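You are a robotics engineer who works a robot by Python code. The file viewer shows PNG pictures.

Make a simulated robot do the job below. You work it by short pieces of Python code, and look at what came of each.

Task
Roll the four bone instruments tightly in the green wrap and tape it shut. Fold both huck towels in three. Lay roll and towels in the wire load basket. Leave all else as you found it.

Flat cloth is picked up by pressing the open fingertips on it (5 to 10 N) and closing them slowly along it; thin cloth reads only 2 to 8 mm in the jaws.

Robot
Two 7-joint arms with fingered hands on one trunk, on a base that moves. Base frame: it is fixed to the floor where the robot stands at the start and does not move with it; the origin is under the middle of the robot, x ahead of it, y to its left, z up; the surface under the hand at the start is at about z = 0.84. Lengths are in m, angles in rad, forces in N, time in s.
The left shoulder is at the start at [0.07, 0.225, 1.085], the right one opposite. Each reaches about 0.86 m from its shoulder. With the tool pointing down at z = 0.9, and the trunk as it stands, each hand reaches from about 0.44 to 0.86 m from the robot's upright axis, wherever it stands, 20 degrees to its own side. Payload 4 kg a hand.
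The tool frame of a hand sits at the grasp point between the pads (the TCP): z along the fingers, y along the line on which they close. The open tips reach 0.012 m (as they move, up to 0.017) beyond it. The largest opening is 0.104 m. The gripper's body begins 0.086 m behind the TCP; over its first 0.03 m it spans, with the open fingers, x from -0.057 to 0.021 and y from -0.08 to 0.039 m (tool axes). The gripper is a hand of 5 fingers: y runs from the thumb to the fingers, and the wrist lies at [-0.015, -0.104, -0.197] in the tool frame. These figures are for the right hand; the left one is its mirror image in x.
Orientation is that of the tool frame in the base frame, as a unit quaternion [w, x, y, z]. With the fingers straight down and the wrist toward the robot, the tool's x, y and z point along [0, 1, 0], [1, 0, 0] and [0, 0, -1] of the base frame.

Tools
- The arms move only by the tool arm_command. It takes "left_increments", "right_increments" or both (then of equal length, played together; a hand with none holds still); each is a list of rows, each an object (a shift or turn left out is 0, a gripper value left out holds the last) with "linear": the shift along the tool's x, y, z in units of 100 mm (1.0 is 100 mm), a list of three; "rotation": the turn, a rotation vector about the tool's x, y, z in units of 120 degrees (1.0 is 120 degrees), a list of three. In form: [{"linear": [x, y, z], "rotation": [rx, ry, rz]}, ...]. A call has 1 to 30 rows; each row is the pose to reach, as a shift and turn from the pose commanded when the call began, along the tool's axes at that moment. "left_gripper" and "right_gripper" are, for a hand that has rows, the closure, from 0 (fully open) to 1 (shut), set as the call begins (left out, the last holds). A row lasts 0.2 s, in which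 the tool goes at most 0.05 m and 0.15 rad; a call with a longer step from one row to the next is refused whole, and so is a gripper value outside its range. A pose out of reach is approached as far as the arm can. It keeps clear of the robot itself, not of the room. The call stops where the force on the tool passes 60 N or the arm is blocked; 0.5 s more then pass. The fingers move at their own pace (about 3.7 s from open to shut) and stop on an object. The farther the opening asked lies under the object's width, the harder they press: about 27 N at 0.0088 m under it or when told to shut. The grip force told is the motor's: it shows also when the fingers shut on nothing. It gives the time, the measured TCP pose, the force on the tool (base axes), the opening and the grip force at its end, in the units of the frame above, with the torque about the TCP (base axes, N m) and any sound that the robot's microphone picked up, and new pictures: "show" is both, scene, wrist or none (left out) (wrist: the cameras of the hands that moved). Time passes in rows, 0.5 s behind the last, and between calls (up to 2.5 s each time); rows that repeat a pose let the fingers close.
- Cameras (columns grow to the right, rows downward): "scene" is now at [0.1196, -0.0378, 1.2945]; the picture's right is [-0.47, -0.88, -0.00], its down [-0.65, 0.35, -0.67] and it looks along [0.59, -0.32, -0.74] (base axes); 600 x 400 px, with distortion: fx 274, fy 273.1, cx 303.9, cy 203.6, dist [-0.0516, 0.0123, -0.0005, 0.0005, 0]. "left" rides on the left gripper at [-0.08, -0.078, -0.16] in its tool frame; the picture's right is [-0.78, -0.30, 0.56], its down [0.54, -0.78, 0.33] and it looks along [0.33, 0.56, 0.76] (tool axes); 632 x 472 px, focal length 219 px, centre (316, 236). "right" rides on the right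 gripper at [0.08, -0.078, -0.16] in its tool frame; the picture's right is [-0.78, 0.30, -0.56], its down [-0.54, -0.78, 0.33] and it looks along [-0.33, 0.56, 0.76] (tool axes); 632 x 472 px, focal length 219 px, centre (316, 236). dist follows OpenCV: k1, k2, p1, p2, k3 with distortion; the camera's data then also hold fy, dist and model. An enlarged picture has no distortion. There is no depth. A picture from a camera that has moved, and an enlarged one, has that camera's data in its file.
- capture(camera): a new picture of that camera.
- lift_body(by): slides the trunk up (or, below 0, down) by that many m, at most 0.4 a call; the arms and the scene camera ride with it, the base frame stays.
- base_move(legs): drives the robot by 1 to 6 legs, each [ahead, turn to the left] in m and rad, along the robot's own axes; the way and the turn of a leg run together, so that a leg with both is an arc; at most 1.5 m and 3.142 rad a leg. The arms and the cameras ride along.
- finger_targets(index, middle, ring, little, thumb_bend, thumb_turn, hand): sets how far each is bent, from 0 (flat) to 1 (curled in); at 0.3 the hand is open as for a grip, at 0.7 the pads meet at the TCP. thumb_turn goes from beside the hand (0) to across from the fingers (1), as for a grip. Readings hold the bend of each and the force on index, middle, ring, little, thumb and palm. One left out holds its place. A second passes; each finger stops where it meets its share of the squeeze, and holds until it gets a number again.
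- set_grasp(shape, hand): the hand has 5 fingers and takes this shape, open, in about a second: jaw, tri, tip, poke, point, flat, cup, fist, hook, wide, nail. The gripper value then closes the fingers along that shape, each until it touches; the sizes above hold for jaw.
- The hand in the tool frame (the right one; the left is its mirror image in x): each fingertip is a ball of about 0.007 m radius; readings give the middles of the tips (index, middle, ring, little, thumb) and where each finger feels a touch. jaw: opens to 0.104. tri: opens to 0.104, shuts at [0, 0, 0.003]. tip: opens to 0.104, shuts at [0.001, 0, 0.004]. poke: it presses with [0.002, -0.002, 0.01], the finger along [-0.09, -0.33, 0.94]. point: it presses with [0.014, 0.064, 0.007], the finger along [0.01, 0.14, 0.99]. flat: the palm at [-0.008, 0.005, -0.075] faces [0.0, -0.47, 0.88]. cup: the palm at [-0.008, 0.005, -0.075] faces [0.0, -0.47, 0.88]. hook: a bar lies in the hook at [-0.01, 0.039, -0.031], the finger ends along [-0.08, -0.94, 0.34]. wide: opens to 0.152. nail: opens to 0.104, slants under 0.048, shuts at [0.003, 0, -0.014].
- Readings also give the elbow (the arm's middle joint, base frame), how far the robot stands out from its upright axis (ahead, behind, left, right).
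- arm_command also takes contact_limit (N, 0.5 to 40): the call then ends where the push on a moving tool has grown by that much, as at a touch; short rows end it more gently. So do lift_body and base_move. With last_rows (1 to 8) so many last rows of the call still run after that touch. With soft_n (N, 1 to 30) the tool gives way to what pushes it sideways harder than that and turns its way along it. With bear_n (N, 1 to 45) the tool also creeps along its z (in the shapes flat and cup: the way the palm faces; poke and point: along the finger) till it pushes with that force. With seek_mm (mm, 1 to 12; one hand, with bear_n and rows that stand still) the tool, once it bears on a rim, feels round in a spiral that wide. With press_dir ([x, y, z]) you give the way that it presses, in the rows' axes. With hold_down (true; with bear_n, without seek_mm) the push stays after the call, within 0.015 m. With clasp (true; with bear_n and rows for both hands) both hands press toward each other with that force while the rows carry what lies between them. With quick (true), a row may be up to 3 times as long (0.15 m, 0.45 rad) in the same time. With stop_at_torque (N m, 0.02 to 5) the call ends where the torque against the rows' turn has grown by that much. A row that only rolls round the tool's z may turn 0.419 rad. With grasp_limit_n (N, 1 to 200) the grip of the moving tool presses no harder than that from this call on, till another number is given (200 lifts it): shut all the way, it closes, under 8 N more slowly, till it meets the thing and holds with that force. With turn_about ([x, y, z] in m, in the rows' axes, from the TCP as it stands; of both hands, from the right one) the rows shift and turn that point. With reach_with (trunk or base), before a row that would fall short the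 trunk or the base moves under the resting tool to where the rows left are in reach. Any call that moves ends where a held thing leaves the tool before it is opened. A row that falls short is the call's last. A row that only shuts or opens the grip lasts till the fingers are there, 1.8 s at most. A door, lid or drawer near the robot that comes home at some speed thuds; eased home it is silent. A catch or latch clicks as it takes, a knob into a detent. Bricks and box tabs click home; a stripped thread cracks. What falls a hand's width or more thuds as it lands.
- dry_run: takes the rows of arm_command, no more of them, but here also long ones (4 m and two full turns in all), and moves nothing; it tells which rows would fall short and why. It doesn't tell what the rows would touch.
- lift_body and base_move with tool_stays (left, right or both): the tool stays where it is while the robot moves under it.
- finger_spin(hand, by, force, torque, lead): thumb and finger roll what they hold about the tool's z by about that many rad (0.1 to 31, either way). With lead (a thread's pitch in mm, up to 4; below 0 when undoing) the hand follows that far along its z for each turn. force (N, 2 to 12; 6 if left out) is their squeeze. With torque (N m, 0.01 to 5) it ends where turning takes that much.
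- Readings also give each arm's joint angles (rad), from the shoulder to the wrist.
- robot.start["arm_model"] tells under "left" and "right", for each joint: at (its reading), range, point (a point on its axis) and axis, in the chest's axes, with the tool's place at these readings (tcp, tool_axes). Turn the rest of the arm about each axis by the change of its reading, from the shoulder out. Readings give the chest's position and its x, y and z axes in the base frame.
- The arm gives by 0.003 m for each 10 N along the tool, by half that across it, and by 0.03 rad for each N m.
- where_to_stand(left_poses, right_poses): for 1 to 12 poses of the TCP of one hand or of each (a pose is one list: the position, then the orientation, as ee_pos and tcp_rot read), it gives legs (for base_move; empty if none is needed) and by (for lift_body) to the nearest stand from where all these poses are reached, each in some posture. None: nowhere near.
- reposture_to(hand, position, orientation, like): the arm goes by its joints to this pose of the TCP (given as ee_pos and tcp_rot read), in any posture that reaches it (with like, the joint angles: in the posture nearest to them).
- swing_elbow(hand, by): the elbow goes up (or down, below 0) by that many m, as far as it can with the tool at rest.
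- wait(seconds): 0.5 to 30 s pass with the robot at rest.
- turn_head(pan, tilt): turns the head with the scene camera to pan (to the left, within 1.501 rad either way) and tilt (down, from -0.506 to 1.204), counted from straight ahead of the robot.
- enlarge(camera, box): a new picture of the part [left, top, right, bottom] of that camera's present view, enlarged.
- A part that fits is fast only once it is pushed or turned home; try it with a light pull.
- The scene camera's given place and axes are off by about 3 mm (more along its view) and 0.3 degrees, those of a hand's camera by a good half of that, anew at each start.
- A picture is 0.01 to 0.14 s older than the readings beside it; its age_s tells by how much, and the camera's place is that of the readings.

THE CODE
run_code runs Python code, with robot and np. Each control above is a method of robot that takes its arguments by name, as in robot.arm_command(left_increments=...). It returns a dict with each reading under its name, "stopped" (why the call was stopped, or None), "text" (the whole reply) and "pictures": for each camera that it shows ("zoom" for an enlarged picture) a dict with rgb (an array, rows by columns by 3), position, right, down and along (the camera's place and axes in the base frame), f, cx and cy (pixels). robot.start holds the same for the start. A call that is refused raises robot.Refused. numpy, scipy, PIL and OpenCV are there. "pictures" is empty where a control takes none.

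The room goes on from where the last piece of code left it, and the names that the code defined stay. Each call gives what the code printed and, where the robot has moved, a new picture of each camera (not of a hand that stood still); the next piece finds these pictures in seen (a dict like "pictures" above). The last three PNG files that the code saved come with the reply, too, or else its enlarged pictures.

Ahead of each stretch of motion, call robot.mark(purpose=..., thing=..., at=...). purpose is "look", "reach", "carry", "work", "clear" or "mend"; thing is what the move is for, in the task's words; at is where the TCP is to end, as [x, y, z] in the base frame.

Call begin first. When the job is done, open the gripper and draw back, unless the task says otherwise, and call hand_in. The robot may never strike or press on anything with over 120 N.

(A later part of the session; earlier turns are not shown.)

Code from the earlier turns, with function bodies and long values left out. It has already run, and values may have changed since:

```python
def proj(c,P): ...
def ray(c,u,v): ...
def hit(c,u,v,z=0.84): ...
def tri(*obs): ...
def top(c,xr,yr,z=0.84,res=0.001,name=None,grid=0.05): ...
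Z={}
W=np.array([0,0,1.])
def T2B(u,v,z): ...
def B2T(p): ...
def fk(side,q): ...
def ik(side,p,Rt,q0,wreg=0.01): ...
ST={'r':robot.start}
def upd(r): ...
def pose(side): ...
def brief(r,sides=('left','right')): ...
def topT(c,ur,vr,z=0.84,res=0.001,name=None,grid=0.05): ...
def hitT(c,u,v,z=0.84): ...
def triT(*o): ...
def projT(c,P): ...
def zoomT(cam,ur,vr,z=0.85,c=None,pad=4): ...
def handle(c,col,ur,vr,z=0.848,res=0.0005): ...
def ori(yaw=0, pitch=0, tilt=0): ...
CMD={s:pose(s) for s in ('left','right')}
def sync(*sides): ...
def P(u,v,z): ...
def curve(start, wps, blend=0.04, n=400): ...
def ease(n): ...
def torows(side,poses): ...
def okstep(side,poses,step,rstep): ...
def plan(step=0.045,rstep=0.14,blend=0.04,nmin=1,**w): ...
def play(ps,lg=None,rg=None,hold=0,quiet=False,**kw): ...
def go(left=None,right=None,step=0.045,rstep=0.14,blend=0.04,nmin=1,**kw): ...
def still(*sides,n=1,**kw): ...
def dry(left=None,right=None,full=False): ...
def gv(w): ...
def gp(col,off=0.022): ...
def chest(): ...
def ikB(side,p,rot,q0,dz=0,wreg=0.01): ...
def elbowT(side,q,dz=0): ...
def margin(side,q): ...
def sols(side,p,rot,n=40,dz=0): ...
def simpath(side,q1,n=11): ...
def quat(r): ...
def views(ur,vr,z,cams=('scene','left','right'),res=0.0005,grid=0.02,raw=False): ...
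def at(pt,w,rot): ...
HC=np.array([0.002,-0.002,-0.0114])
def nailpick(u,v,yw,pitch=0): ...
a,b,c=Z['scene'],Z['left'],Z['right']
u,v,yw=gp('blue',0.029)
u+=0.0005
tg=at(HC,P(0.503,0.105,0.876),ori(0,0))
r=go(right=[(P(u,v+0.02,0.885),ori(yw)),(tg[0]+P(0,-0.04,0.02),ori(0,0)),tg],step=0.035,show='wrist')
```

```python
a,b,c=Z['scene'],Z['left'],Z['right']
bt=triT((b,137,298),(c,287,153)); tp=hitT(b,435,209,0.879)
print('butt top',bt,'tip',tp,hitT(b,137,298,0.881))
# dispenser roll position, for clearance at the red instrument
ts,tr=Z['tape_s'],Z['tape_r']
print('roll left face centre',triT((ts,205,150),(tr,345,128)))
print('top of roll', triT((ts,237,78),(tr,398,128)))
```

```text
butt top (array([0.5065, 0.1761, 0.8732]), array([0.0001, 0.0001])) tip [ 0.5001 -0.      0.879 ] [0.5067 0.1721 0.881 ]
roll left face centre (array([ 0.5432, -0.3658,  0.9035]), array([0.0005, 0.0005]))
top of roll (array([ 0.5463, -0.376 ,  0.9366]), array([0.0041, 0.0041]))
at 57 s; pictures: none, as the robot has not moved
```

```python
tg=at(HC,P(0.5025,0.105,0.8615),ori(1.5,0))
r=go(right=[tg],step=0.006)
robot.mark(purpose='clear',thing='blue bone instrument',at=list(tg[0]+0.04*W))
r=still('right',n=1,rg=gv(0.024))
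u,v,yw=gp('red',0.029)
robot.mark(purpose='reach',thing='red bone instrument',at=list(P(u,v,0.835)))
RO=ori(yw,0,8)
pre=at(HC,P(u,v,0.877),RO)
r=go(right=[(tg[0]+0.04*W,tg[1]),(P(u-0.03,v+0.04,0.90),RO),pre],step=0.04,show='wrist')
views((0.46,0.70),(-0.40,0.22),0.852,res=0.0006)
```

```text
t 58.3 stopped None
  right T [0.5041 0.1034 0.8474] F [-3.3, 0.1, 2.0] w 0.0088 g 8.0 ff [8.0, 0.1, 0.1, 0.0, 7.3, 0.0] q [0.859, 0.023, -1.349, 1.517, 0.218, -1.532, 1.314]
t 60.0 stopped None
  right T [0.504  0.1035 0.8478] F [-3.2, 0.1, 2.7] w 0.0236 g 0.1 ff [0.0, 0.0, 0.0, 0.0, 0.0, 0.1] q [0.859, 0.023, -1.349, 1.517, 0.218, -1.532, 1.314]
t 63.3 stopped None
  right T [ 0.6581 -0.2966  0.866 ] F [-0.5, 0.6, 2.1] w 0.0236 g 0.1 ff [0.0, 0.0, 0.0, 0.0, 0.0, 0.0] q [0.965, 0.738, -1.14, 1.389, 0.634, -1.04, 0.677]
at 63 s; pictures: scene, right, v_scene.png, v_left.png, v_right.png
```

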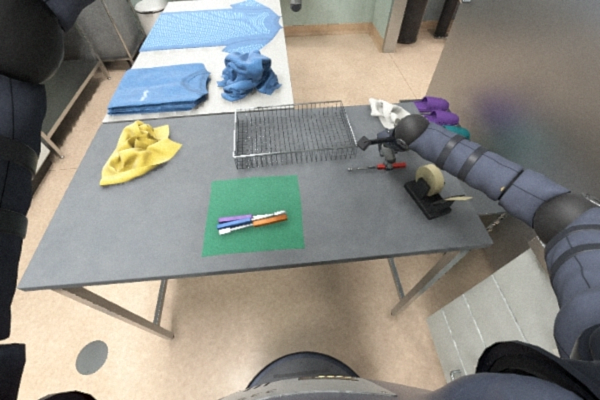

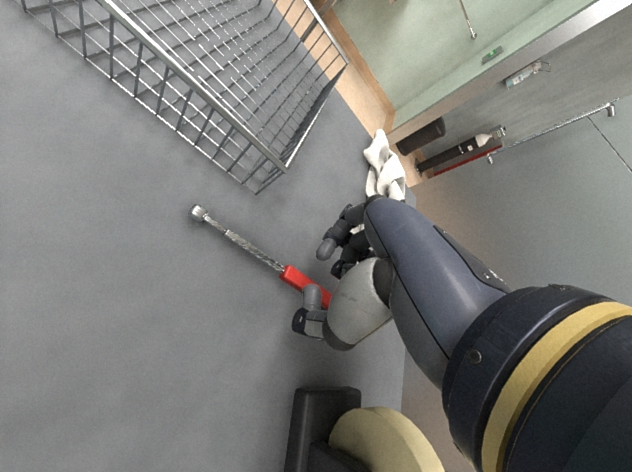

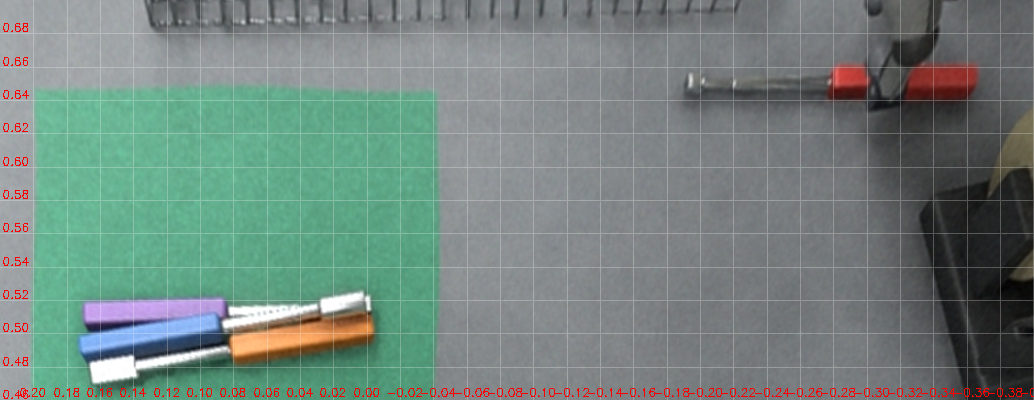

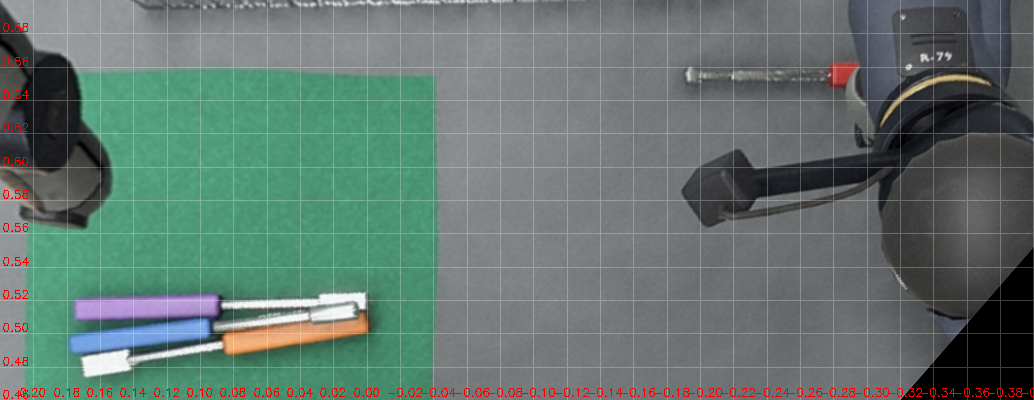

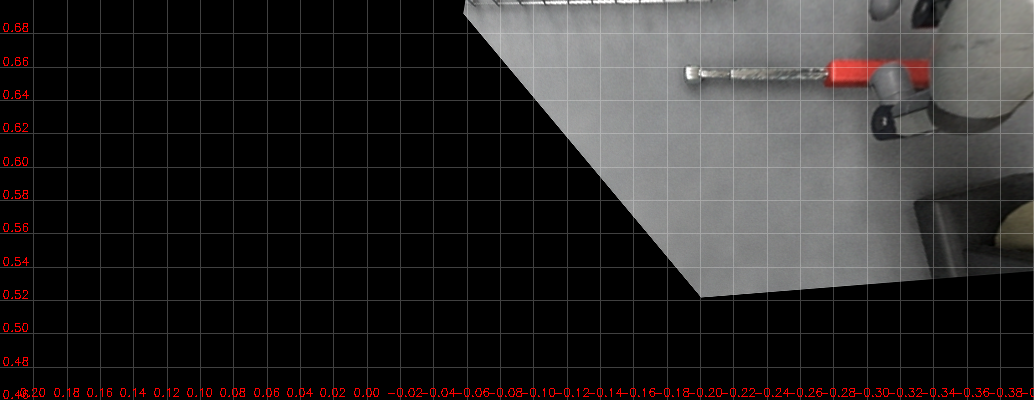

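```python
views((0.465,0.535),(-0.01,0.19),0.85,raw=True,cams=('scene','left'))
a,b=Z['scene'],Z['left']
```

```text
at 63 s; pictures: v_scene.png, v_left.png
```

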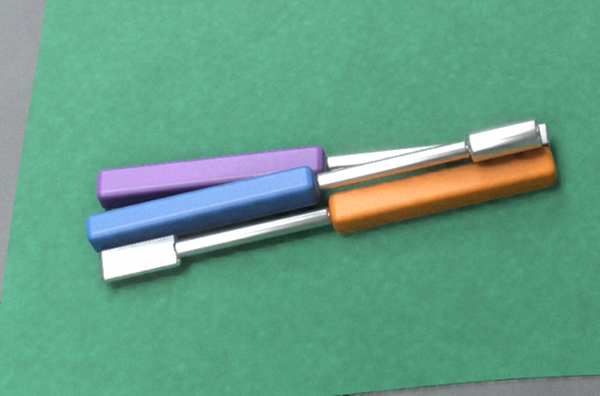

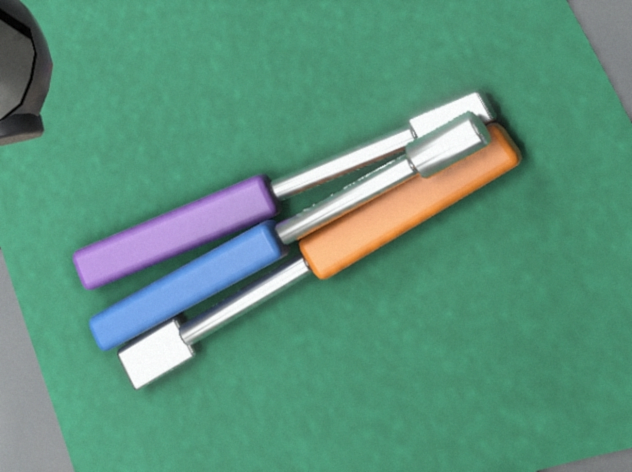

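```python
u,v=0.6555,-0.293
p0=at(HC,P(u-0.002,v+0.002,0.8495),RO)
go(right=[p0],step=0.012,quiet=True)
still('right',n=3,bear_n=3,press_dir=[float(x) for x in RO.inv().apply(-W)],quiet=True)
r=still('right',n=1,bear_n=3,press_dir=[float(x) for x in RO.inv().apply(-W)],rg=1.0,grasp_limit_n=8); print(r['right_fingertips'][0],r['right_fingertips'][4],r.get('right_touch'))
robot.mark(purpose='carry',thing='red bone instrument',at=list(P(0.53,0.072,0.842)))
RP=ori(0,-15,8)
tg=at(HC,P(0.531,0.074,0.876),RP)
p1=CMD['right'][0]
r=go(right=[(p1+0.02*W,RO)],step=0.009,quiet=True)
r=go(right=[(p1+P(-0.02,0.0,0.05),RO),(P(0.545,-0.10,0.895),RP),(tg[0]+P(0,-0.04,0.02),RP),tg],step=0.035,show='wrist'); print(r['right_fingertips'])
views((0.46,0.58),(-0.03,0.21),0.865,raw=True)
```

```text
t 67.2 stopped None
  right T [ 0.6547 -0.2943  0.8348] F [-2.0, -1.5, 2.5] w 0.0092 g 8.2 ff [9.3, 0.0, 0.1, 0.1, 8.4, 0.0] q [0.916, 0.714, -1.147, 1.347, 0.585, -0.983, 0.702]
[0.0034, 0.0118, -0.0129] [0.0026, -0.0139, -0.0147] [[0.0013, 0.0057, -0.0101], None, None, None, [0.0015, -0.0086, -0.0129]]
t 71.5 stopped None
  right T [0.5299 0.0705 0.8639] F [-2.3, -0.4, -0.8] w 0.0092 g 8.1 ff [7.4, 0.1, 0.1, 0.0, 7.3, 0.0] q [1.009, -0.017, -1.288, 1.293, 0.55, -1.616, 1.107]
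[[0.0034, 0.0118, -0.0129], [-0.0076, -0.0021, -0.0589], [-0.0249, -0.004, -0.0664], [-0.0373, -0.0061, -0.0703], [0.0026, -0.0139, -0.0147]]
at 71 s; pictures: scene, right, v_scene.png, v_left.png, v_right.png
```

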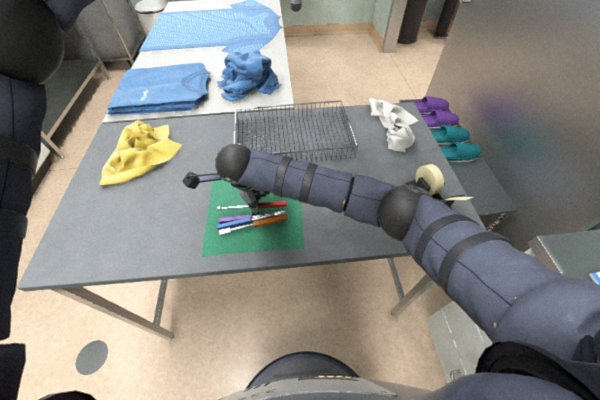

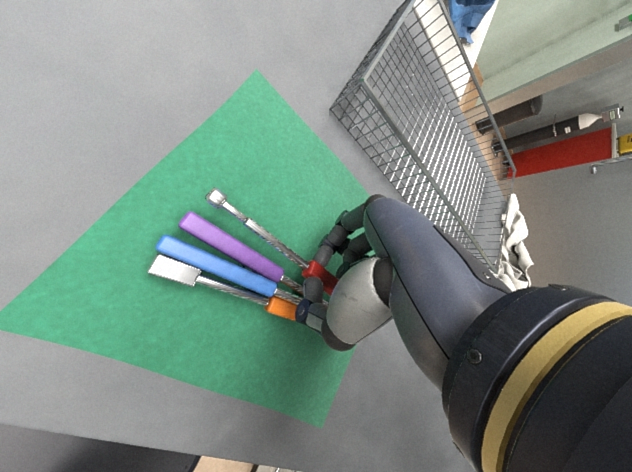

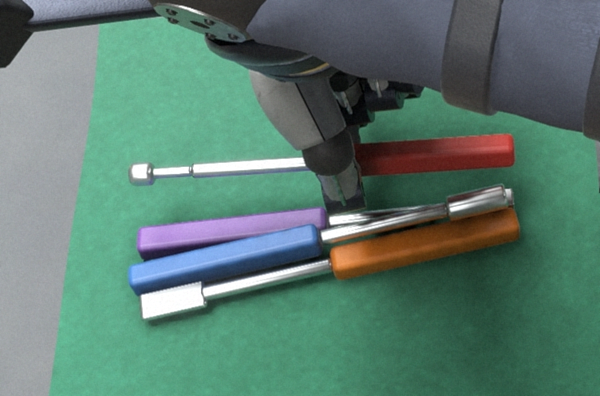

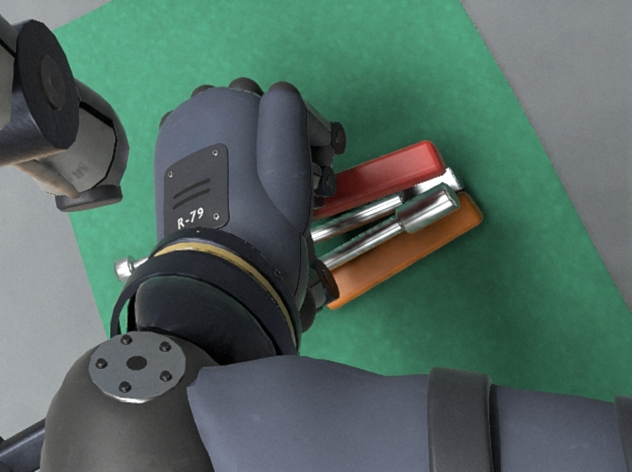

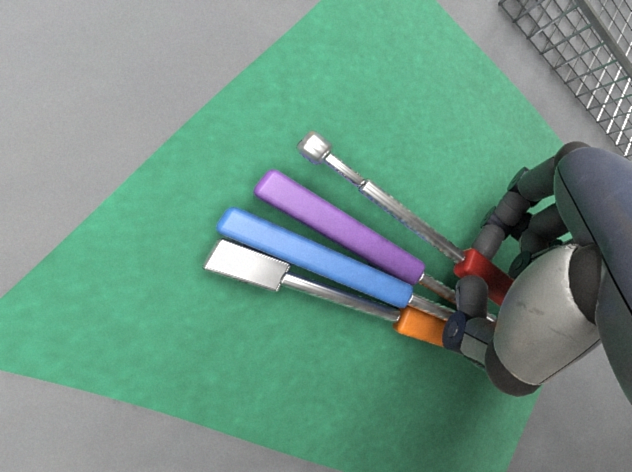

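```python
a,b,c=Z['scene'],Z['left'],Z['right']
print('head',triT((a,142,174),(b,124,268),(c,314,148)),'butt',triT((a,512,146),(b,436,156)))
print('purple butt',triT((a,141,236),(c,265,181)),'purple tip',triT((a,511,193),(b,455,178)))
print('blue head',triT((a,478,202),(b,430,208)))
```

```text
head (array([0.5333, 0.1677, 0.8748]), array([0.0039, 0.0025, 0.0017])) butt (array([ 0.5297, -0.0028,  0.8769]), array([0.0017, 0.0017]))
purple butt (array([0.5183, 0.1733, 0.8433]), array([0.0026, 0.0026])) purple tip (array([ 0.519 , -0.0009,  0.8542]), array([0.0013, 0.0013]))
blue head (array([0.5116, 0.0147, 0.8603]), array([0.0015, 0.0015]))
at 71 s; pictures: none, as the robot has not moved
```

```python
tg=at(HC,P(0.5305,0.075,0.854),ori(2.8,-15,8))
r=go(right=[tg],step=0.007)
robot.mark(purpose='clear',thing='red bone instrument',at=list(tg[0]+0.05*W))
r=still('right',n=1,rg=gv(0.022))
r=go(right=[(tg[0]+0.035*W,tg[1]),(P(0.47,0.0,0.92),ori(12,0,-5))],step=0.03)
r=upd(robot.set_grasp(shape='jaw',hand='right')); sync('right')
views((0.40,0.58),(-0.05,0.22),0.85,raw=True)
OL=ori(-12,2,5); OR=ori(12,2,-5)
dry(left=[(P(0.46,0.19,1.0),OL),(P(0.44,0.172,0.853),OL),(P(0.47,0.172,0.90),OL),(P(0.55,0.172,0.875),OL)],right=[(P(0.46,0.0,0.91),OR),(P(0.44,0.0,0.853),OR),(P(0.47,0.0,0.90),OR),(P(0.55,0.0,0.875),OR)]);
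```

```text
t 72.7 stopped None
  right T [0.5298 0.0715 0.8423] F [-1.9, -1.2, 1.9] w 0.0088 g 7.4 ff [7.6, 0.0, 0.1, 0.0, 8.0, 0.0] q [0.997, -0.016, -1.325, 1.262, 0.553, -1.548, 1.08]
t 74.0 stopped None
  right T [0.5298 0.0714 0.8422] F [-2.4, -1.4, 1.6] w 0.026 g 0.1 ff [0.1, 0.1, 0.0, 0.0, 0.0, 0.0] q [0.997, -0.016, -1.325, 1.26, 0.552, -1.546, 1.079]
t 75.7 stopped None
  right T [ 0.4702 -0.0009  0.9186] F [-1.7, 1.5, -0.3] w 0.0232 g 0.1 ff [0.0, 0.1, 0.0, 0.0, 0.1, 0.0] q [0.899, 0.449, -1.258, 2.039, 0.447, -1.492, 1.19]
18 rows: every row is in reach
left fingertips at the last pose, as now bent (base frame): [[0.624, -0.01, 0.875], [0.633, 0.004, 0.872], [0.642, 0.019, 0.875], [0.646, 0.036, 0.892], [0.523, 0.049, 0.871]]
right fingertips at the last pose, as now bent (base frame): [[0.588, -0.142, 0.875], [0.588, -0.159, 0.872], [0.586, -0.176, 0.874], [0.578, -0.192, 0.889], [0.472, -0.14, 0.871]]
at 77 s; pictures: scene, right, v_scene.png, v_left.png, v_right.png
```

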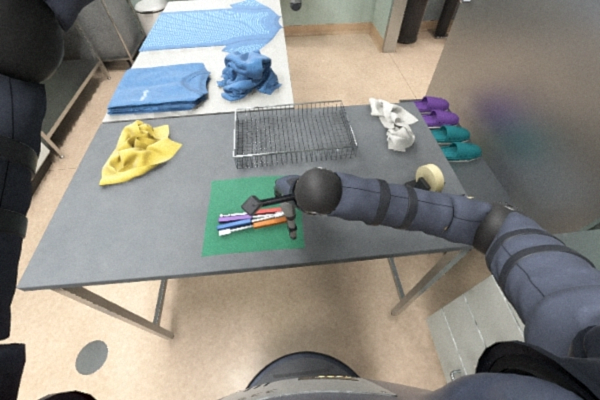

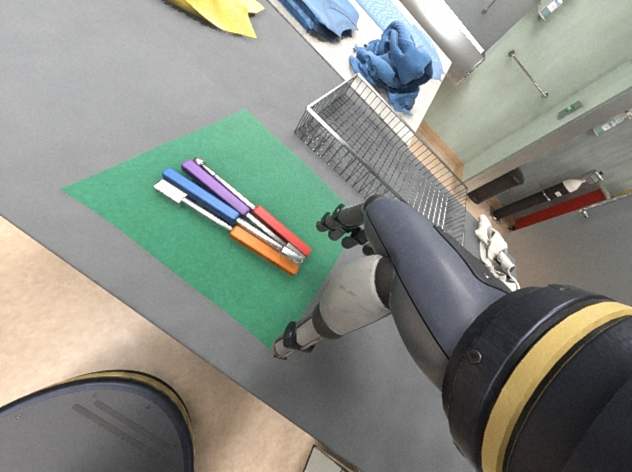

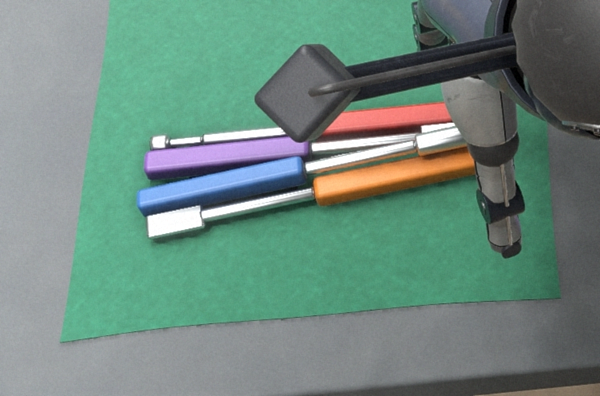

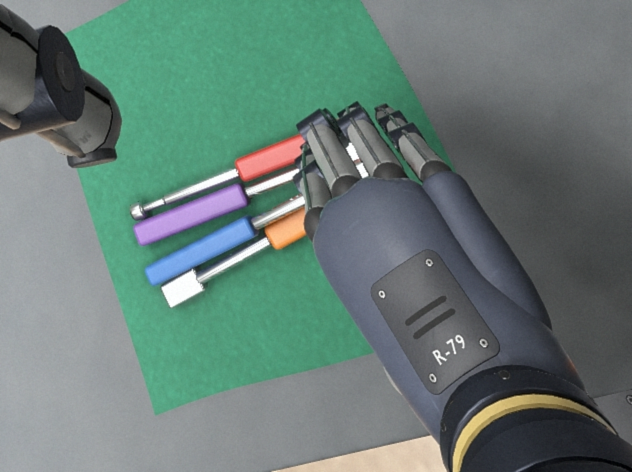

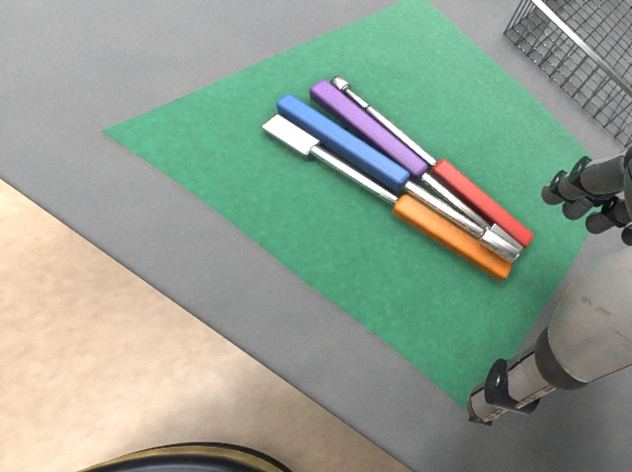

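```python
robot.mark(purpose='reach',thing='near edge of the green wrap',at=list(P(0.442,0.182,0.853)))
sync()
r=go(left=[(P(0.47,0.19,1.02),OL),(P(0.442,0.182,0.90),OL),(P(0.442,0.182,0.859),OL)],right=[(P(0.445,-0.008,0.90),OR),(P(0.442,-0.008,0.859),OR)],step=0.04,lg=gv(0.024),rg=gv(0.024),show='wrist')
views((0.40,0.56),(-0.05,0.22),0.845,raw=True)
```

```text
t 80.3 stopped None
  left T [0.4427 0.1822 0.8586] F [-0.2, 0.7, 1.3] w 0.0248 g 0.0 ff [0.0, 0.0, 0.0, 0.1, 0.0, 0.0] q [0.874, 1.077, -1.464, 2.197, 0.379, -0.962, 1.246]
  right T [ 0.4419 -0.0078  0.8589] F [-2.7, -0.4, 0.2] w 0.0244 g 0.1 ff [0.0, 0.0, 0.1, 0.0, 0.1, 0.0] q [0.775, 0.497, -1.358, 2.053, 0.257, -1.391, 1.262]
at 80 s; pictures: scene, right, left, v_scene.png, v_left.png, v_right.png
```

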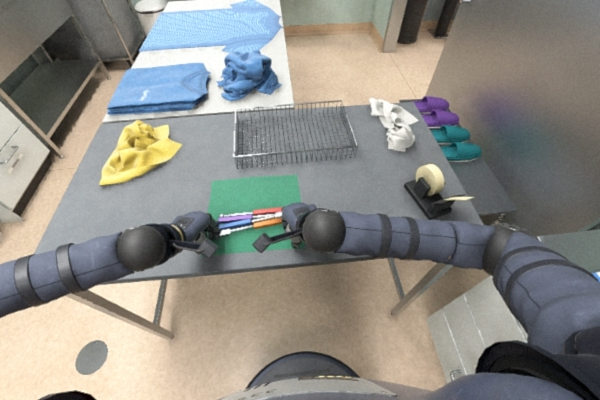

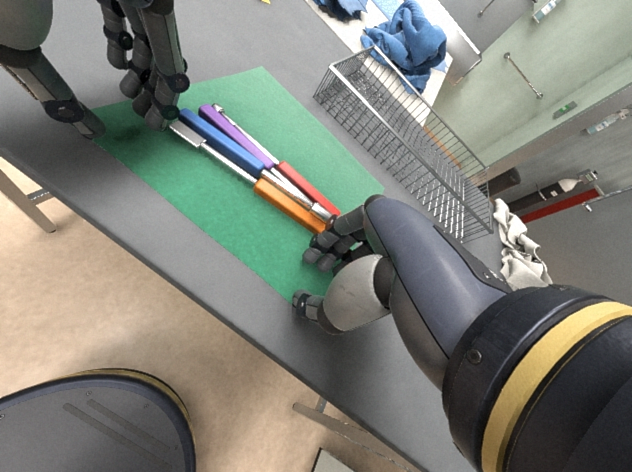

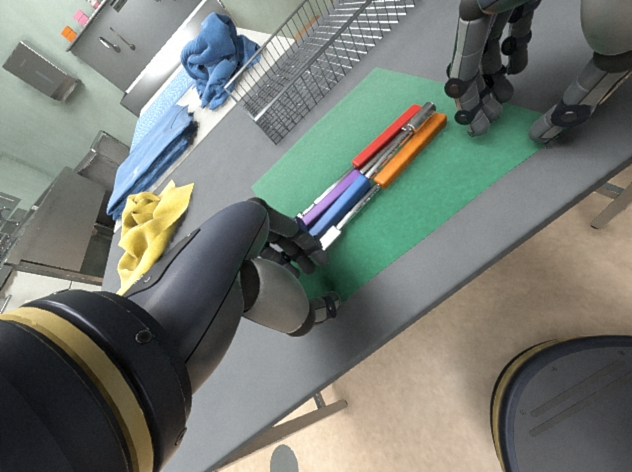

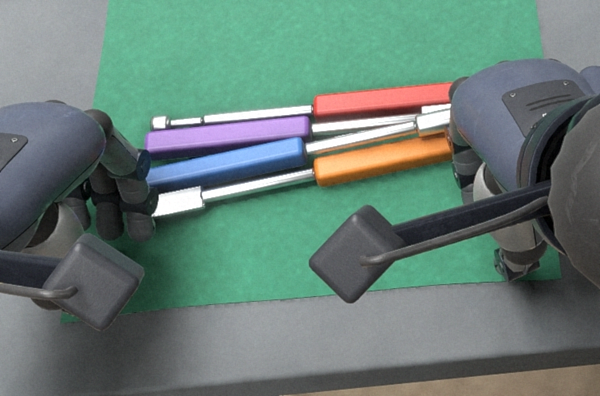

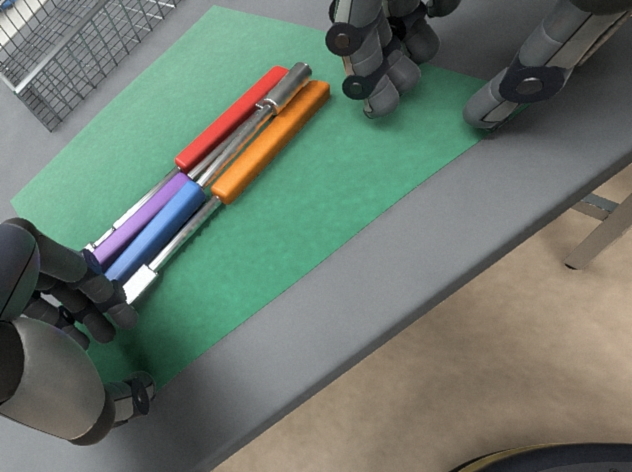

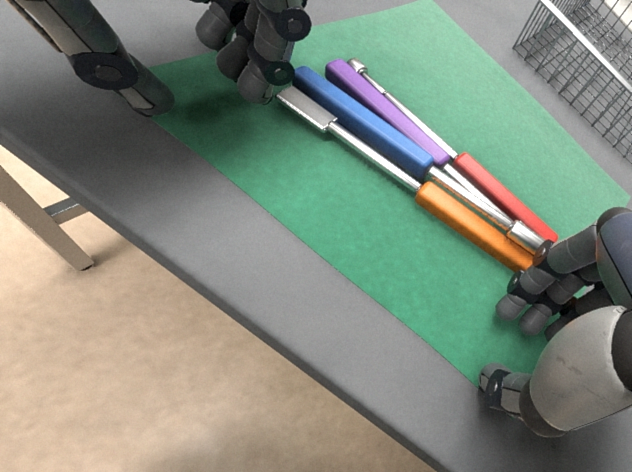

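```python
robot.mark(purpose='work',thing='near edge of the green wrap',at=list(P(0.442,0.182,0.853)))
r=still('left','right',n=5,bear_n=7)
r=still('left','right',n=6,bear_n=7,lg=1,rg=1,grasp_limit_n=20,show='wrist')
print(r['left_fingertips'],r['right_fingertips'])
views((0.40,0.56),(-0.05,0.22),0.845,raw=True)
```

```text
t 81.8 stopped None
  left T [0.4424 0.1817 0.853 ] F [-3.0, 0.7, 5.0] w 0.0256 g 0.1 ff [0.1, 0.0, 0.0, 0.1, 0.0, 0.0] q [0.862, 1.07, -1.466, 2.182, 0.365, -0.953, 1.25]
  right T [ 0.4413 -0.0066  0.8533] F [-3.9, -0.6, 6.2] w 0.022 g 0.1 ff [0.0, 0.0, 0.0, 0.0, 0.4, 0.1] q [0.763, 0.496, -1.361, 2.039, 0.239, -1.374, 1.265]
t 84.7 stopped None
  left T [0.4436 0.1801 0.8535] F [-0.5, -1.3, 8.0] w 0.0 g 20.2 ff [0.0, 0.0, 0.0, 0.0, 0.0, 0.0] q [0.862, 1.066, -1.463, 2.18, 0.365, -0.951, 1.246]
  right T [ 0.4424 -0.0057  0.852 ] F [-3.2, 1.0, 8.0] w 0.0 g 20.1 ff [0.0, 0.0, 0.0, 0.0, 0.1, 0.1] q [0.757, 0.492, -1.363, 2.035, 0.227, -1.37, 1.267]
[[-0.0066, 0.0023, 0.0039], [0.0124, 0.001, 0.0037], [0.0272, 0.0001, 0.001], [0.0444, 0.0002, -0.0124], [0.0018, 0.0003, 0.0027]] [[0.0064, 0.0042, 0.0047], [-0.0106, 0.0019, 0.003], [-0.0266, -0.0006, 0.0001], [-0.0419, 0.0009, -0.013], [-0.0013, -0.0011, 0.0014]]
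at 85 s; pictures: scene, right, left, v_scene.png, v_left.png, v_right.png
```

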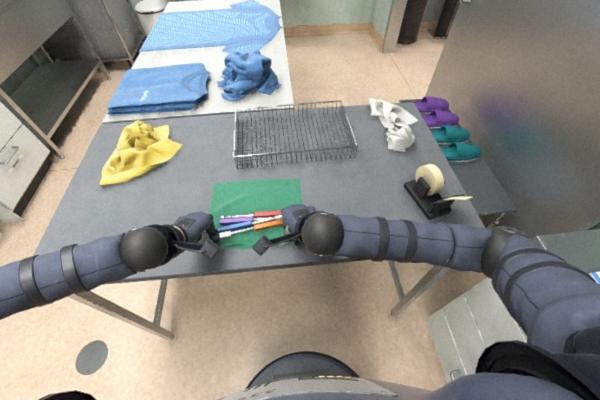

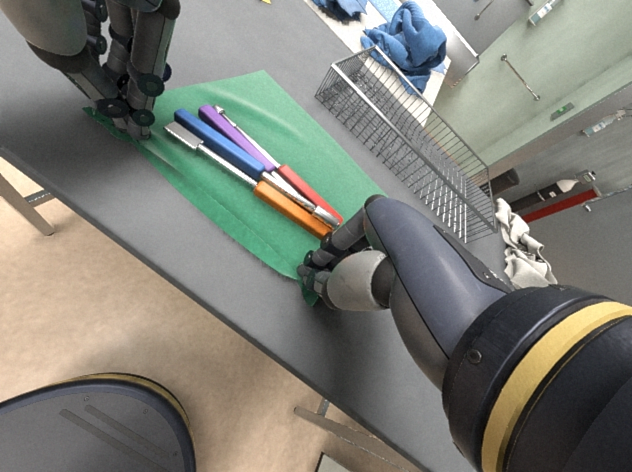

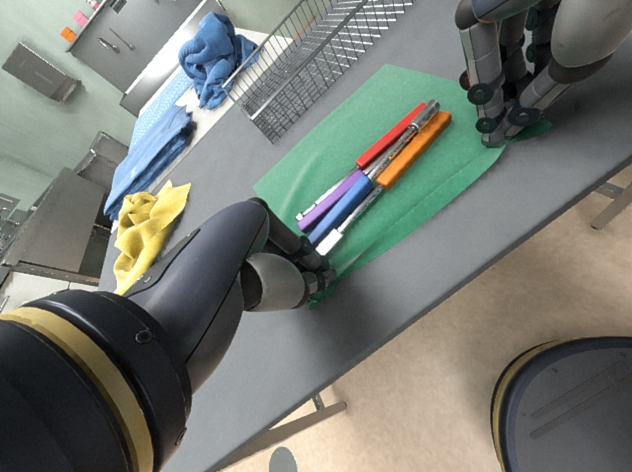

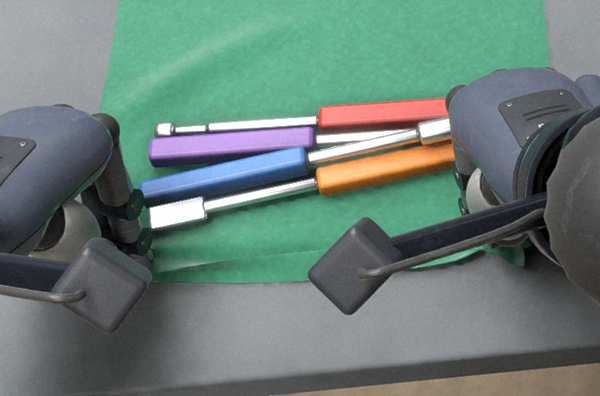

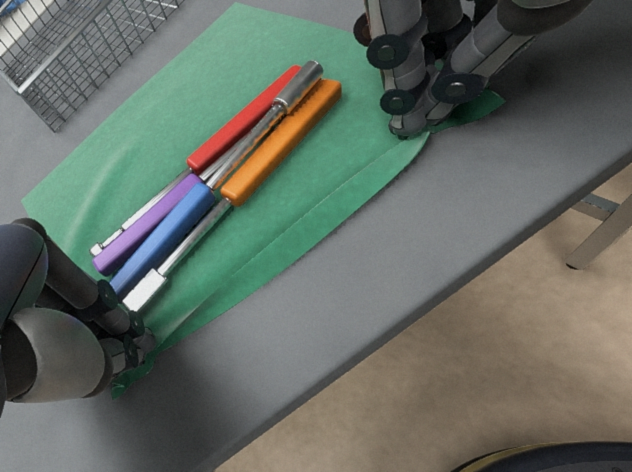

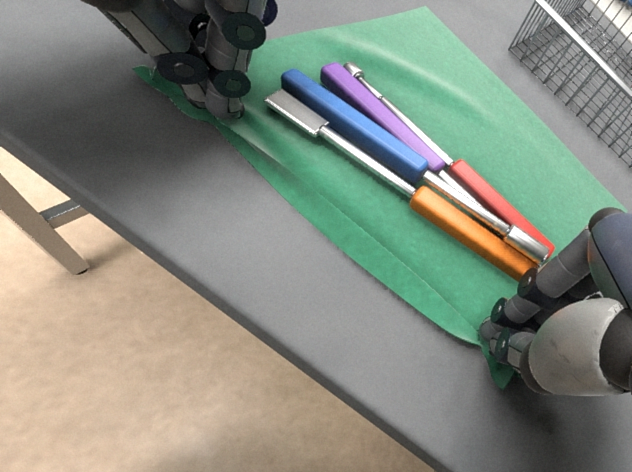

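```python
robot.mark(purpose='work',thing='green wrap: fold the edge over the instruments',at=list(P(0.53,0.18,0.875)))
r=go(left=[(P(0.452,0.182,0.875),OL),(P(0.475,0.184,0.89),OL)],right=[(P(0.452,-0.008,0.875),OR),(P(0.475,-0.010,0.89),OR)],step=0.012,show='wrist')
views((0.40,0.56),(-0.05,0.22),0.86,raw=True)
```

```text
t 86.4 stopped None
  left T [0.4749 0.185  0.8865] F [-2.3, 0.2, 1.6] w 0.0 g 20.6 ff [0.0, 0.1, 0.0, 0.0, 0.1, 0.0] q [0.962, 1.061, -1.419, 2.147, 0.539, -0.97, 1.145]
  right T [ 0.4746 -0.0108  0.8849] F [-4.6, 0.7, -2.0] w 0.0 g 3.3 ff [0.0, 0.0, 0.0, 0.0, 0.1, 0.0] q [0.836, 0.489, -1.286, 2.005, 0.363, -1.389, 1.194]
at 86 s; pictures: scene, right, left, v_scene.png, v_left.png, v_right.png
```

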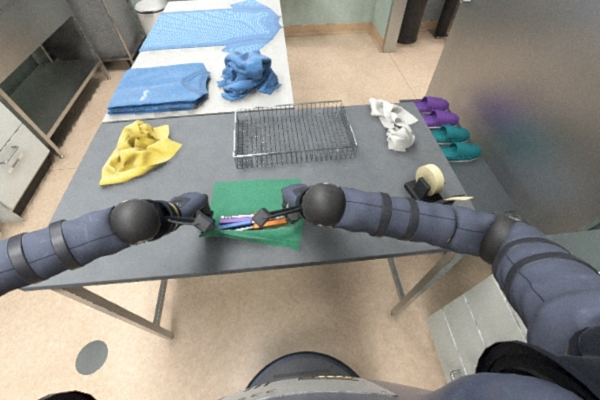

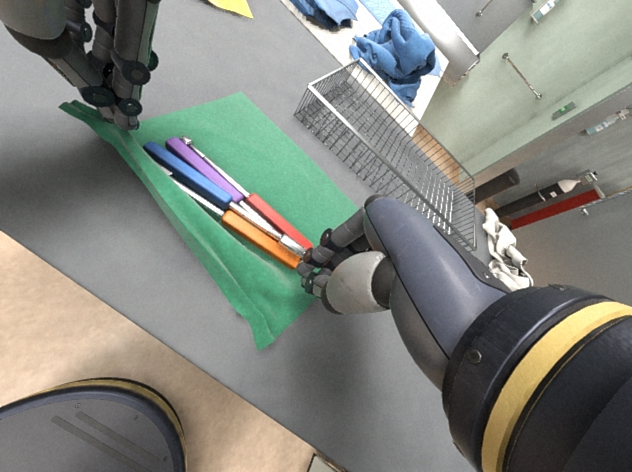

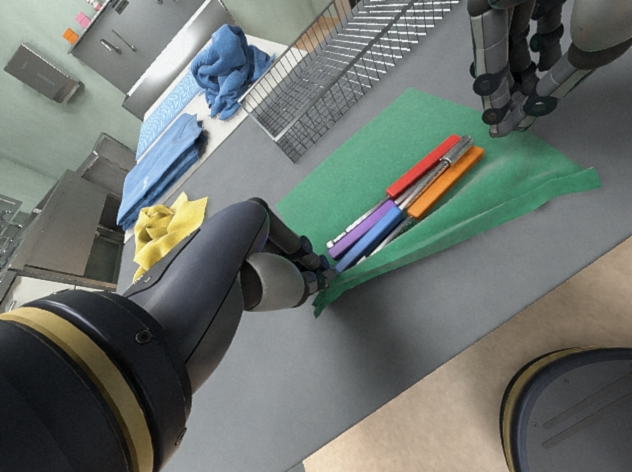

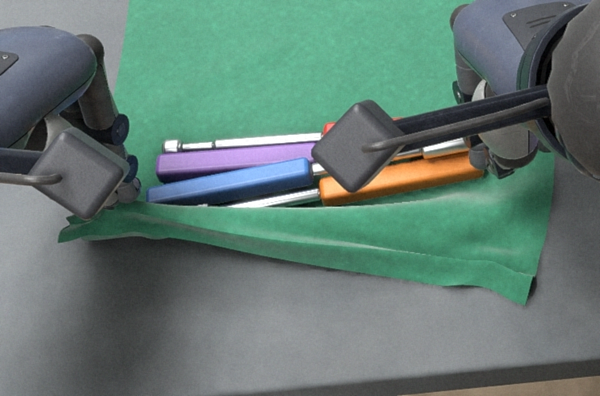

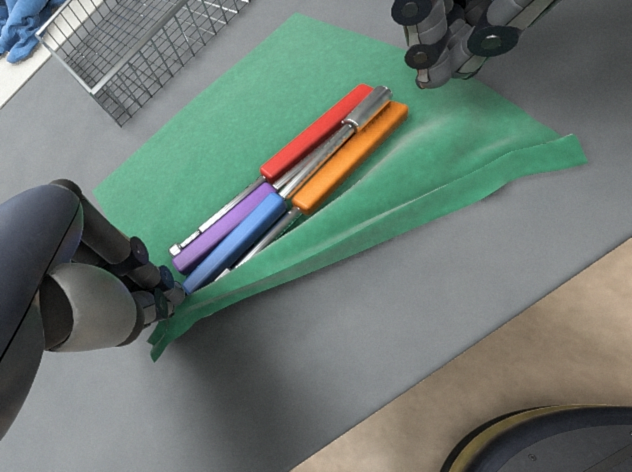

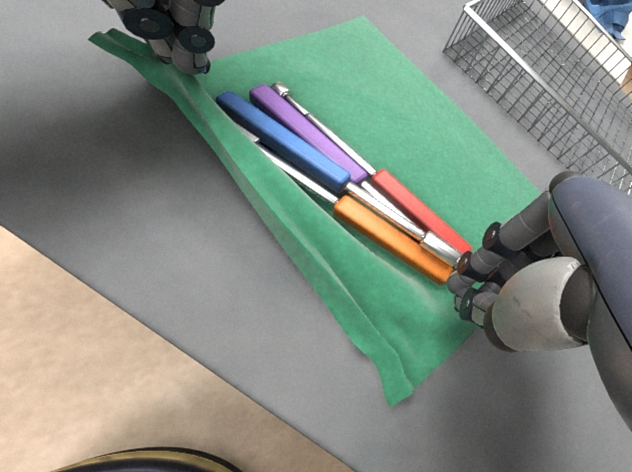

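```python
a,b,c=Z['scene'],Z['left'],Z['right']
print(ST['r']['right_fingertips'],ST['r']['left_fingertips'])
print('corner',triT((a,528,303),(b,585,163),(c,394,405)),'ridge end',triT((a,535,277),(b,572,134),(c,412,390)))
print('kink',triT((a,475,285),(b,510,182),(c,368,358)))
views((0.40,0.52),(-0.05,0.08),0.85,raw=True)
```

```text
[[0.0069, 0.0049, 0.0052], [-0.0118, 0.0032, 0.0029], [-0.0264, 0.0042, 0.0006], [-0.0419, 0.0049, -0.0127], [-0.0005, -0.0024, 0.0021]] [[-0.0074, 0.003, 0.0041], [0.0124, 0.001, 0.0037], [0.0272, 0.0001, 0.001], [0.0444, 0.0002, -0.0124], [0.0022, 0.0005, 0.0027]]
corner (array([ 0.4142, -0.0216,  0.8337]), array([0.0019, 0.0024, 0.0016])) ridge end (array([ 0.4253, -0.0257,  0.8415]), array([0.0021, 0.0016, 0.0028]))
kink (array([0.4257, 0.0061, 0.8376]), array([0.0029, 0.0015, 0.0032]))
at 86 s; pictures: v_scene.png, v_left.png, v_right.png
```

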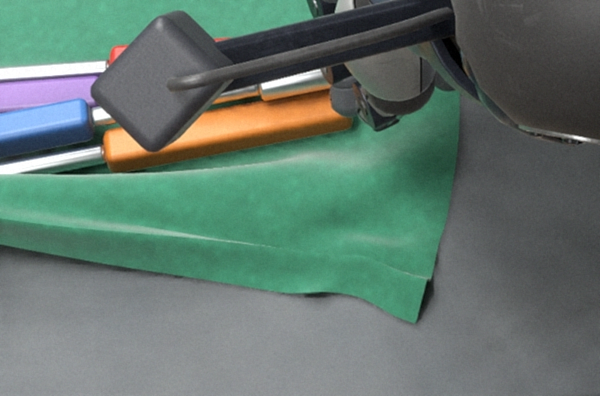

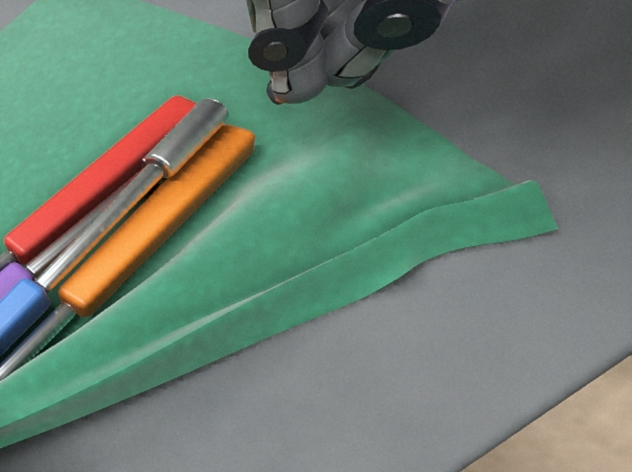

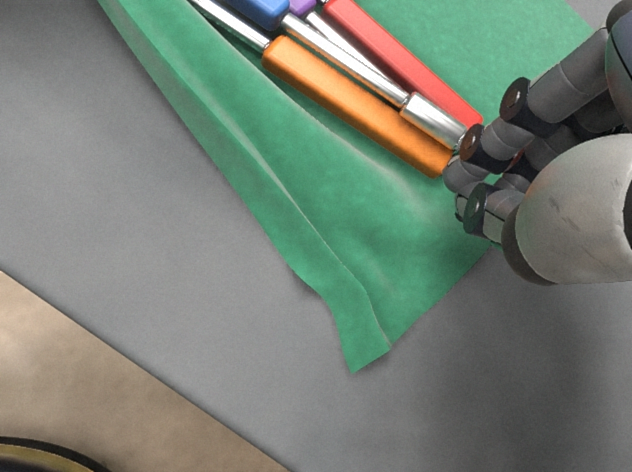

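```python
robot.mark(purpose='mend',thing='near edge of the green wrap',at=list(P(0.443,0.004,0.853)))
sync()
OR2=ori(12,0,-3)
r=go(right=[(P(0.443,0.004,0.88),OR2),(P(0.443,0.004,0.857),OR2)],step=0.012,rg=gv(0.036))
r=still('right',n=4,bear_n=8)
r=still('right',n=8,bear_n=8,rg=1,grasp_limit_n=7,show='wrist')
print(r['right_fingertips'],r.get('right_touch'))
views((0.40,0.52),(-0.05,0.08),0.85,raw=True)
```

```text
t 88.1 stopped None
  right T [0.4433 0.0038 0.8569] F [-3.1, -1.0, 1.2] w 0.0368 g 0.1 ff [0.0, 0.0, 0.1, 0.1, 0.0, 0.0] q [0.792, 0.433, -1.367, 2.005, 0.272, -1.45, 1.246]
t 89.5 stopped None
  right T [0.4437 0.0041 0.8523] F [-3.7, -0.7, 8.9] w 0.0356 g 0.1 ff [0.1, 0.1, 0.0, 0.0, 5.5, 0.1] q [0.784, 0.433, -1.37, 1.995, 0.258, -1.436, 1.248]
t 93.1 stopped None
  right T [0.443  0.0049 0.8527] F [-3.6, 1.0, 8.6] w 0.0 g 7.2 ff [0.1, 0.1, 0.0, 0.0, 3.6, 0.0] q [0.784, 0.431, -1.368, 1.997, 0.26, -1.436, 1.246]
[[0.0075, 0.0039, 0.0053], [-0.0113, 0.0034, 0.0043], [-0.0286, 0.0005, 0.0005], [-0.0435, 0.0021, -0.0119], [-0.0005, -0.0077, 0.0041]] [None, None, None, None, [0.0031, -0.0117, 0.0124]]
at 93 s; pictures: scene, right, v_scene.png, v_left.png, v_right.png
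```

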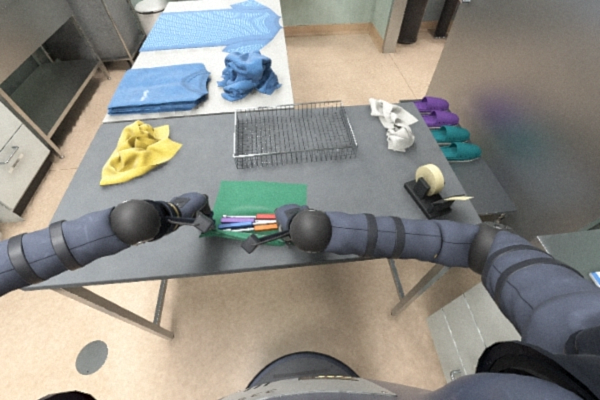

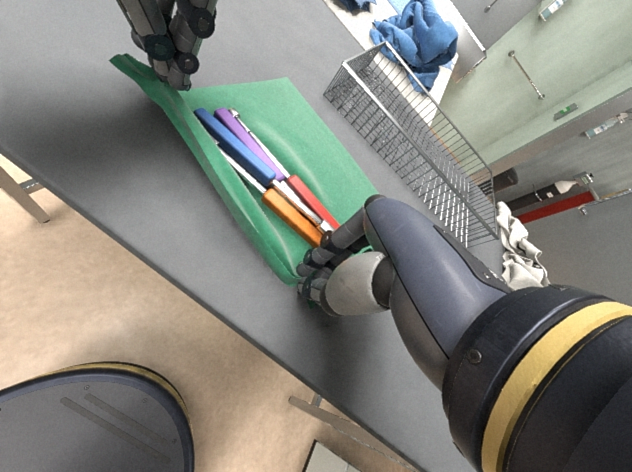

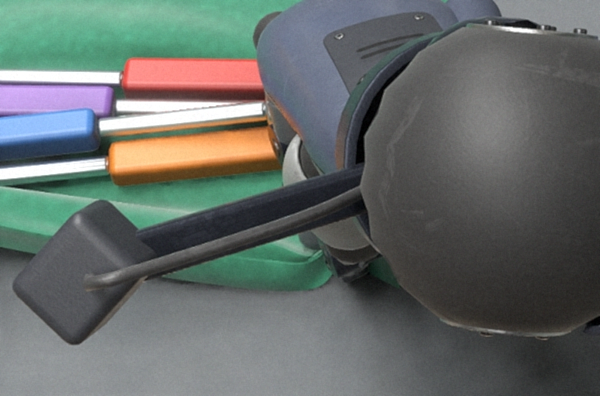

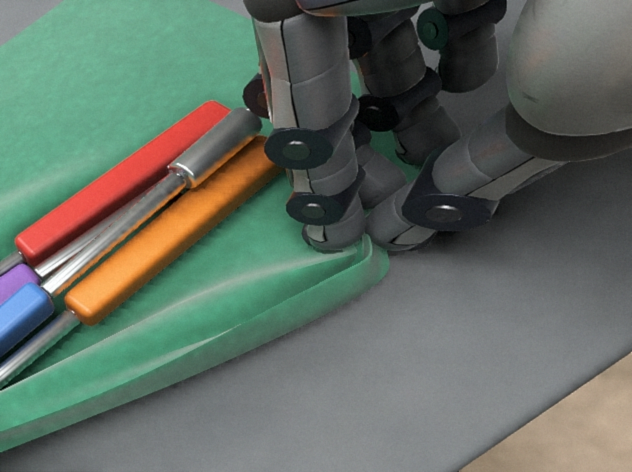

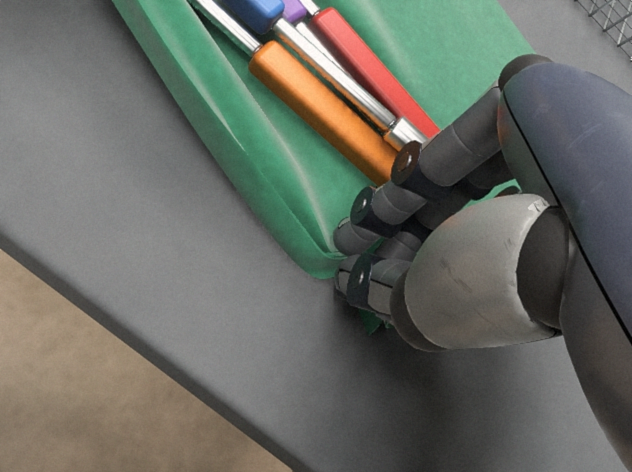

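```python
robot.mark(purpose='work',thing='green wrap: fold the edge over the instruments',at=list(P(0.53,-0.005,0.875)))
r=go(right=[(P(0.448,0.0,0.872),OR2),(P(0.468,-0.004,0.886),OR2)],step=0.01,grasp_limit_n=15,show='wrist')
print(r['right_fingertips'])
views((0.40,0.56),(-0.05,0.22),0.86,raw=True)
```

```text
t 94.9 stopped None
  right T [ 0.4687 -0.005   0.882 ] F [-1.0, 3.0, -0.5] w 0.0 g 14.6 ff [0.1, 0.0, 0.0, 0.0, 0.0, 0.1] q [0.843, 0.447, -1.3, 1.99, 0.365, -1.449, 1.185]
[[0.0064, 0.0035, 0.004], [-0.0113, 0.0034, 0.0043], [-0.0276, -0.0011, 0.0005], [-0.0435, 0.0021, -0.0119], [-0.0013, -0.0059, 0.0025]]
at 95 s; pictures: scene, right, v_scene.png, v_left.png, v_right.png
```

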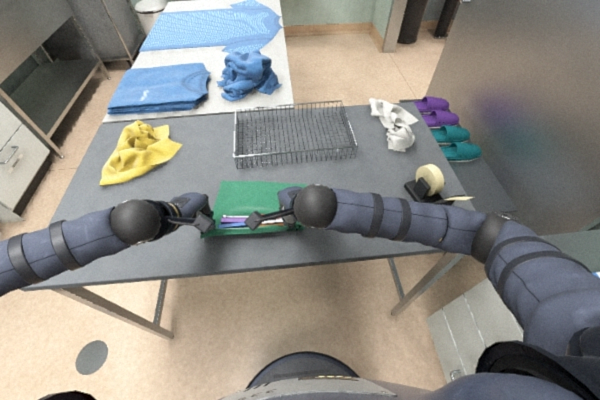

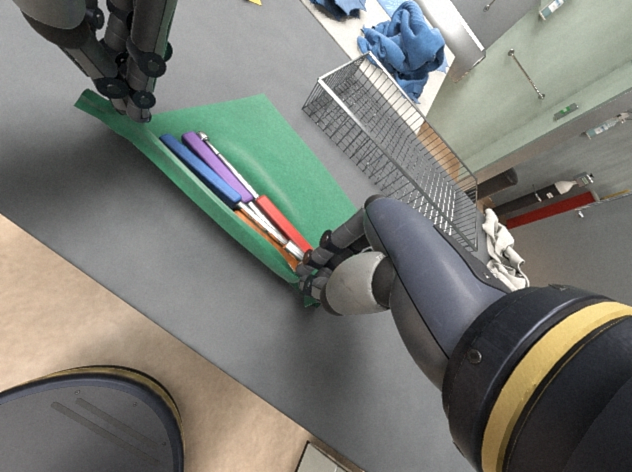

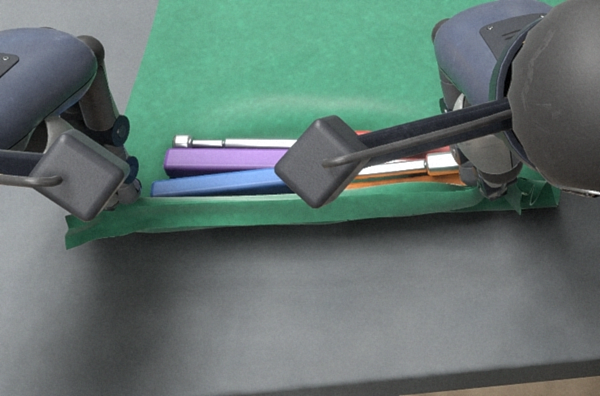

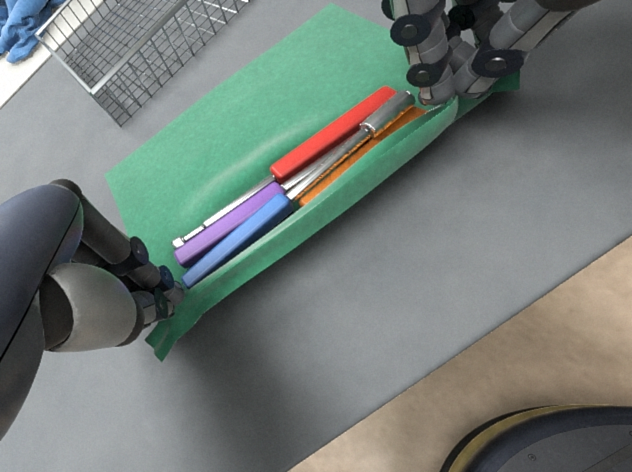

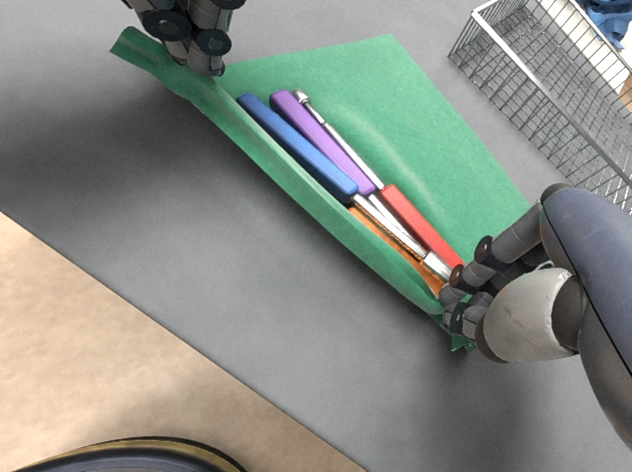

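```python
views((0.42,0.68),(-0.09,0.24),0.846,res=0.0005)
```

```text
at 95 s; pictures: v_scene.png, v_left.png, v_right.png
```

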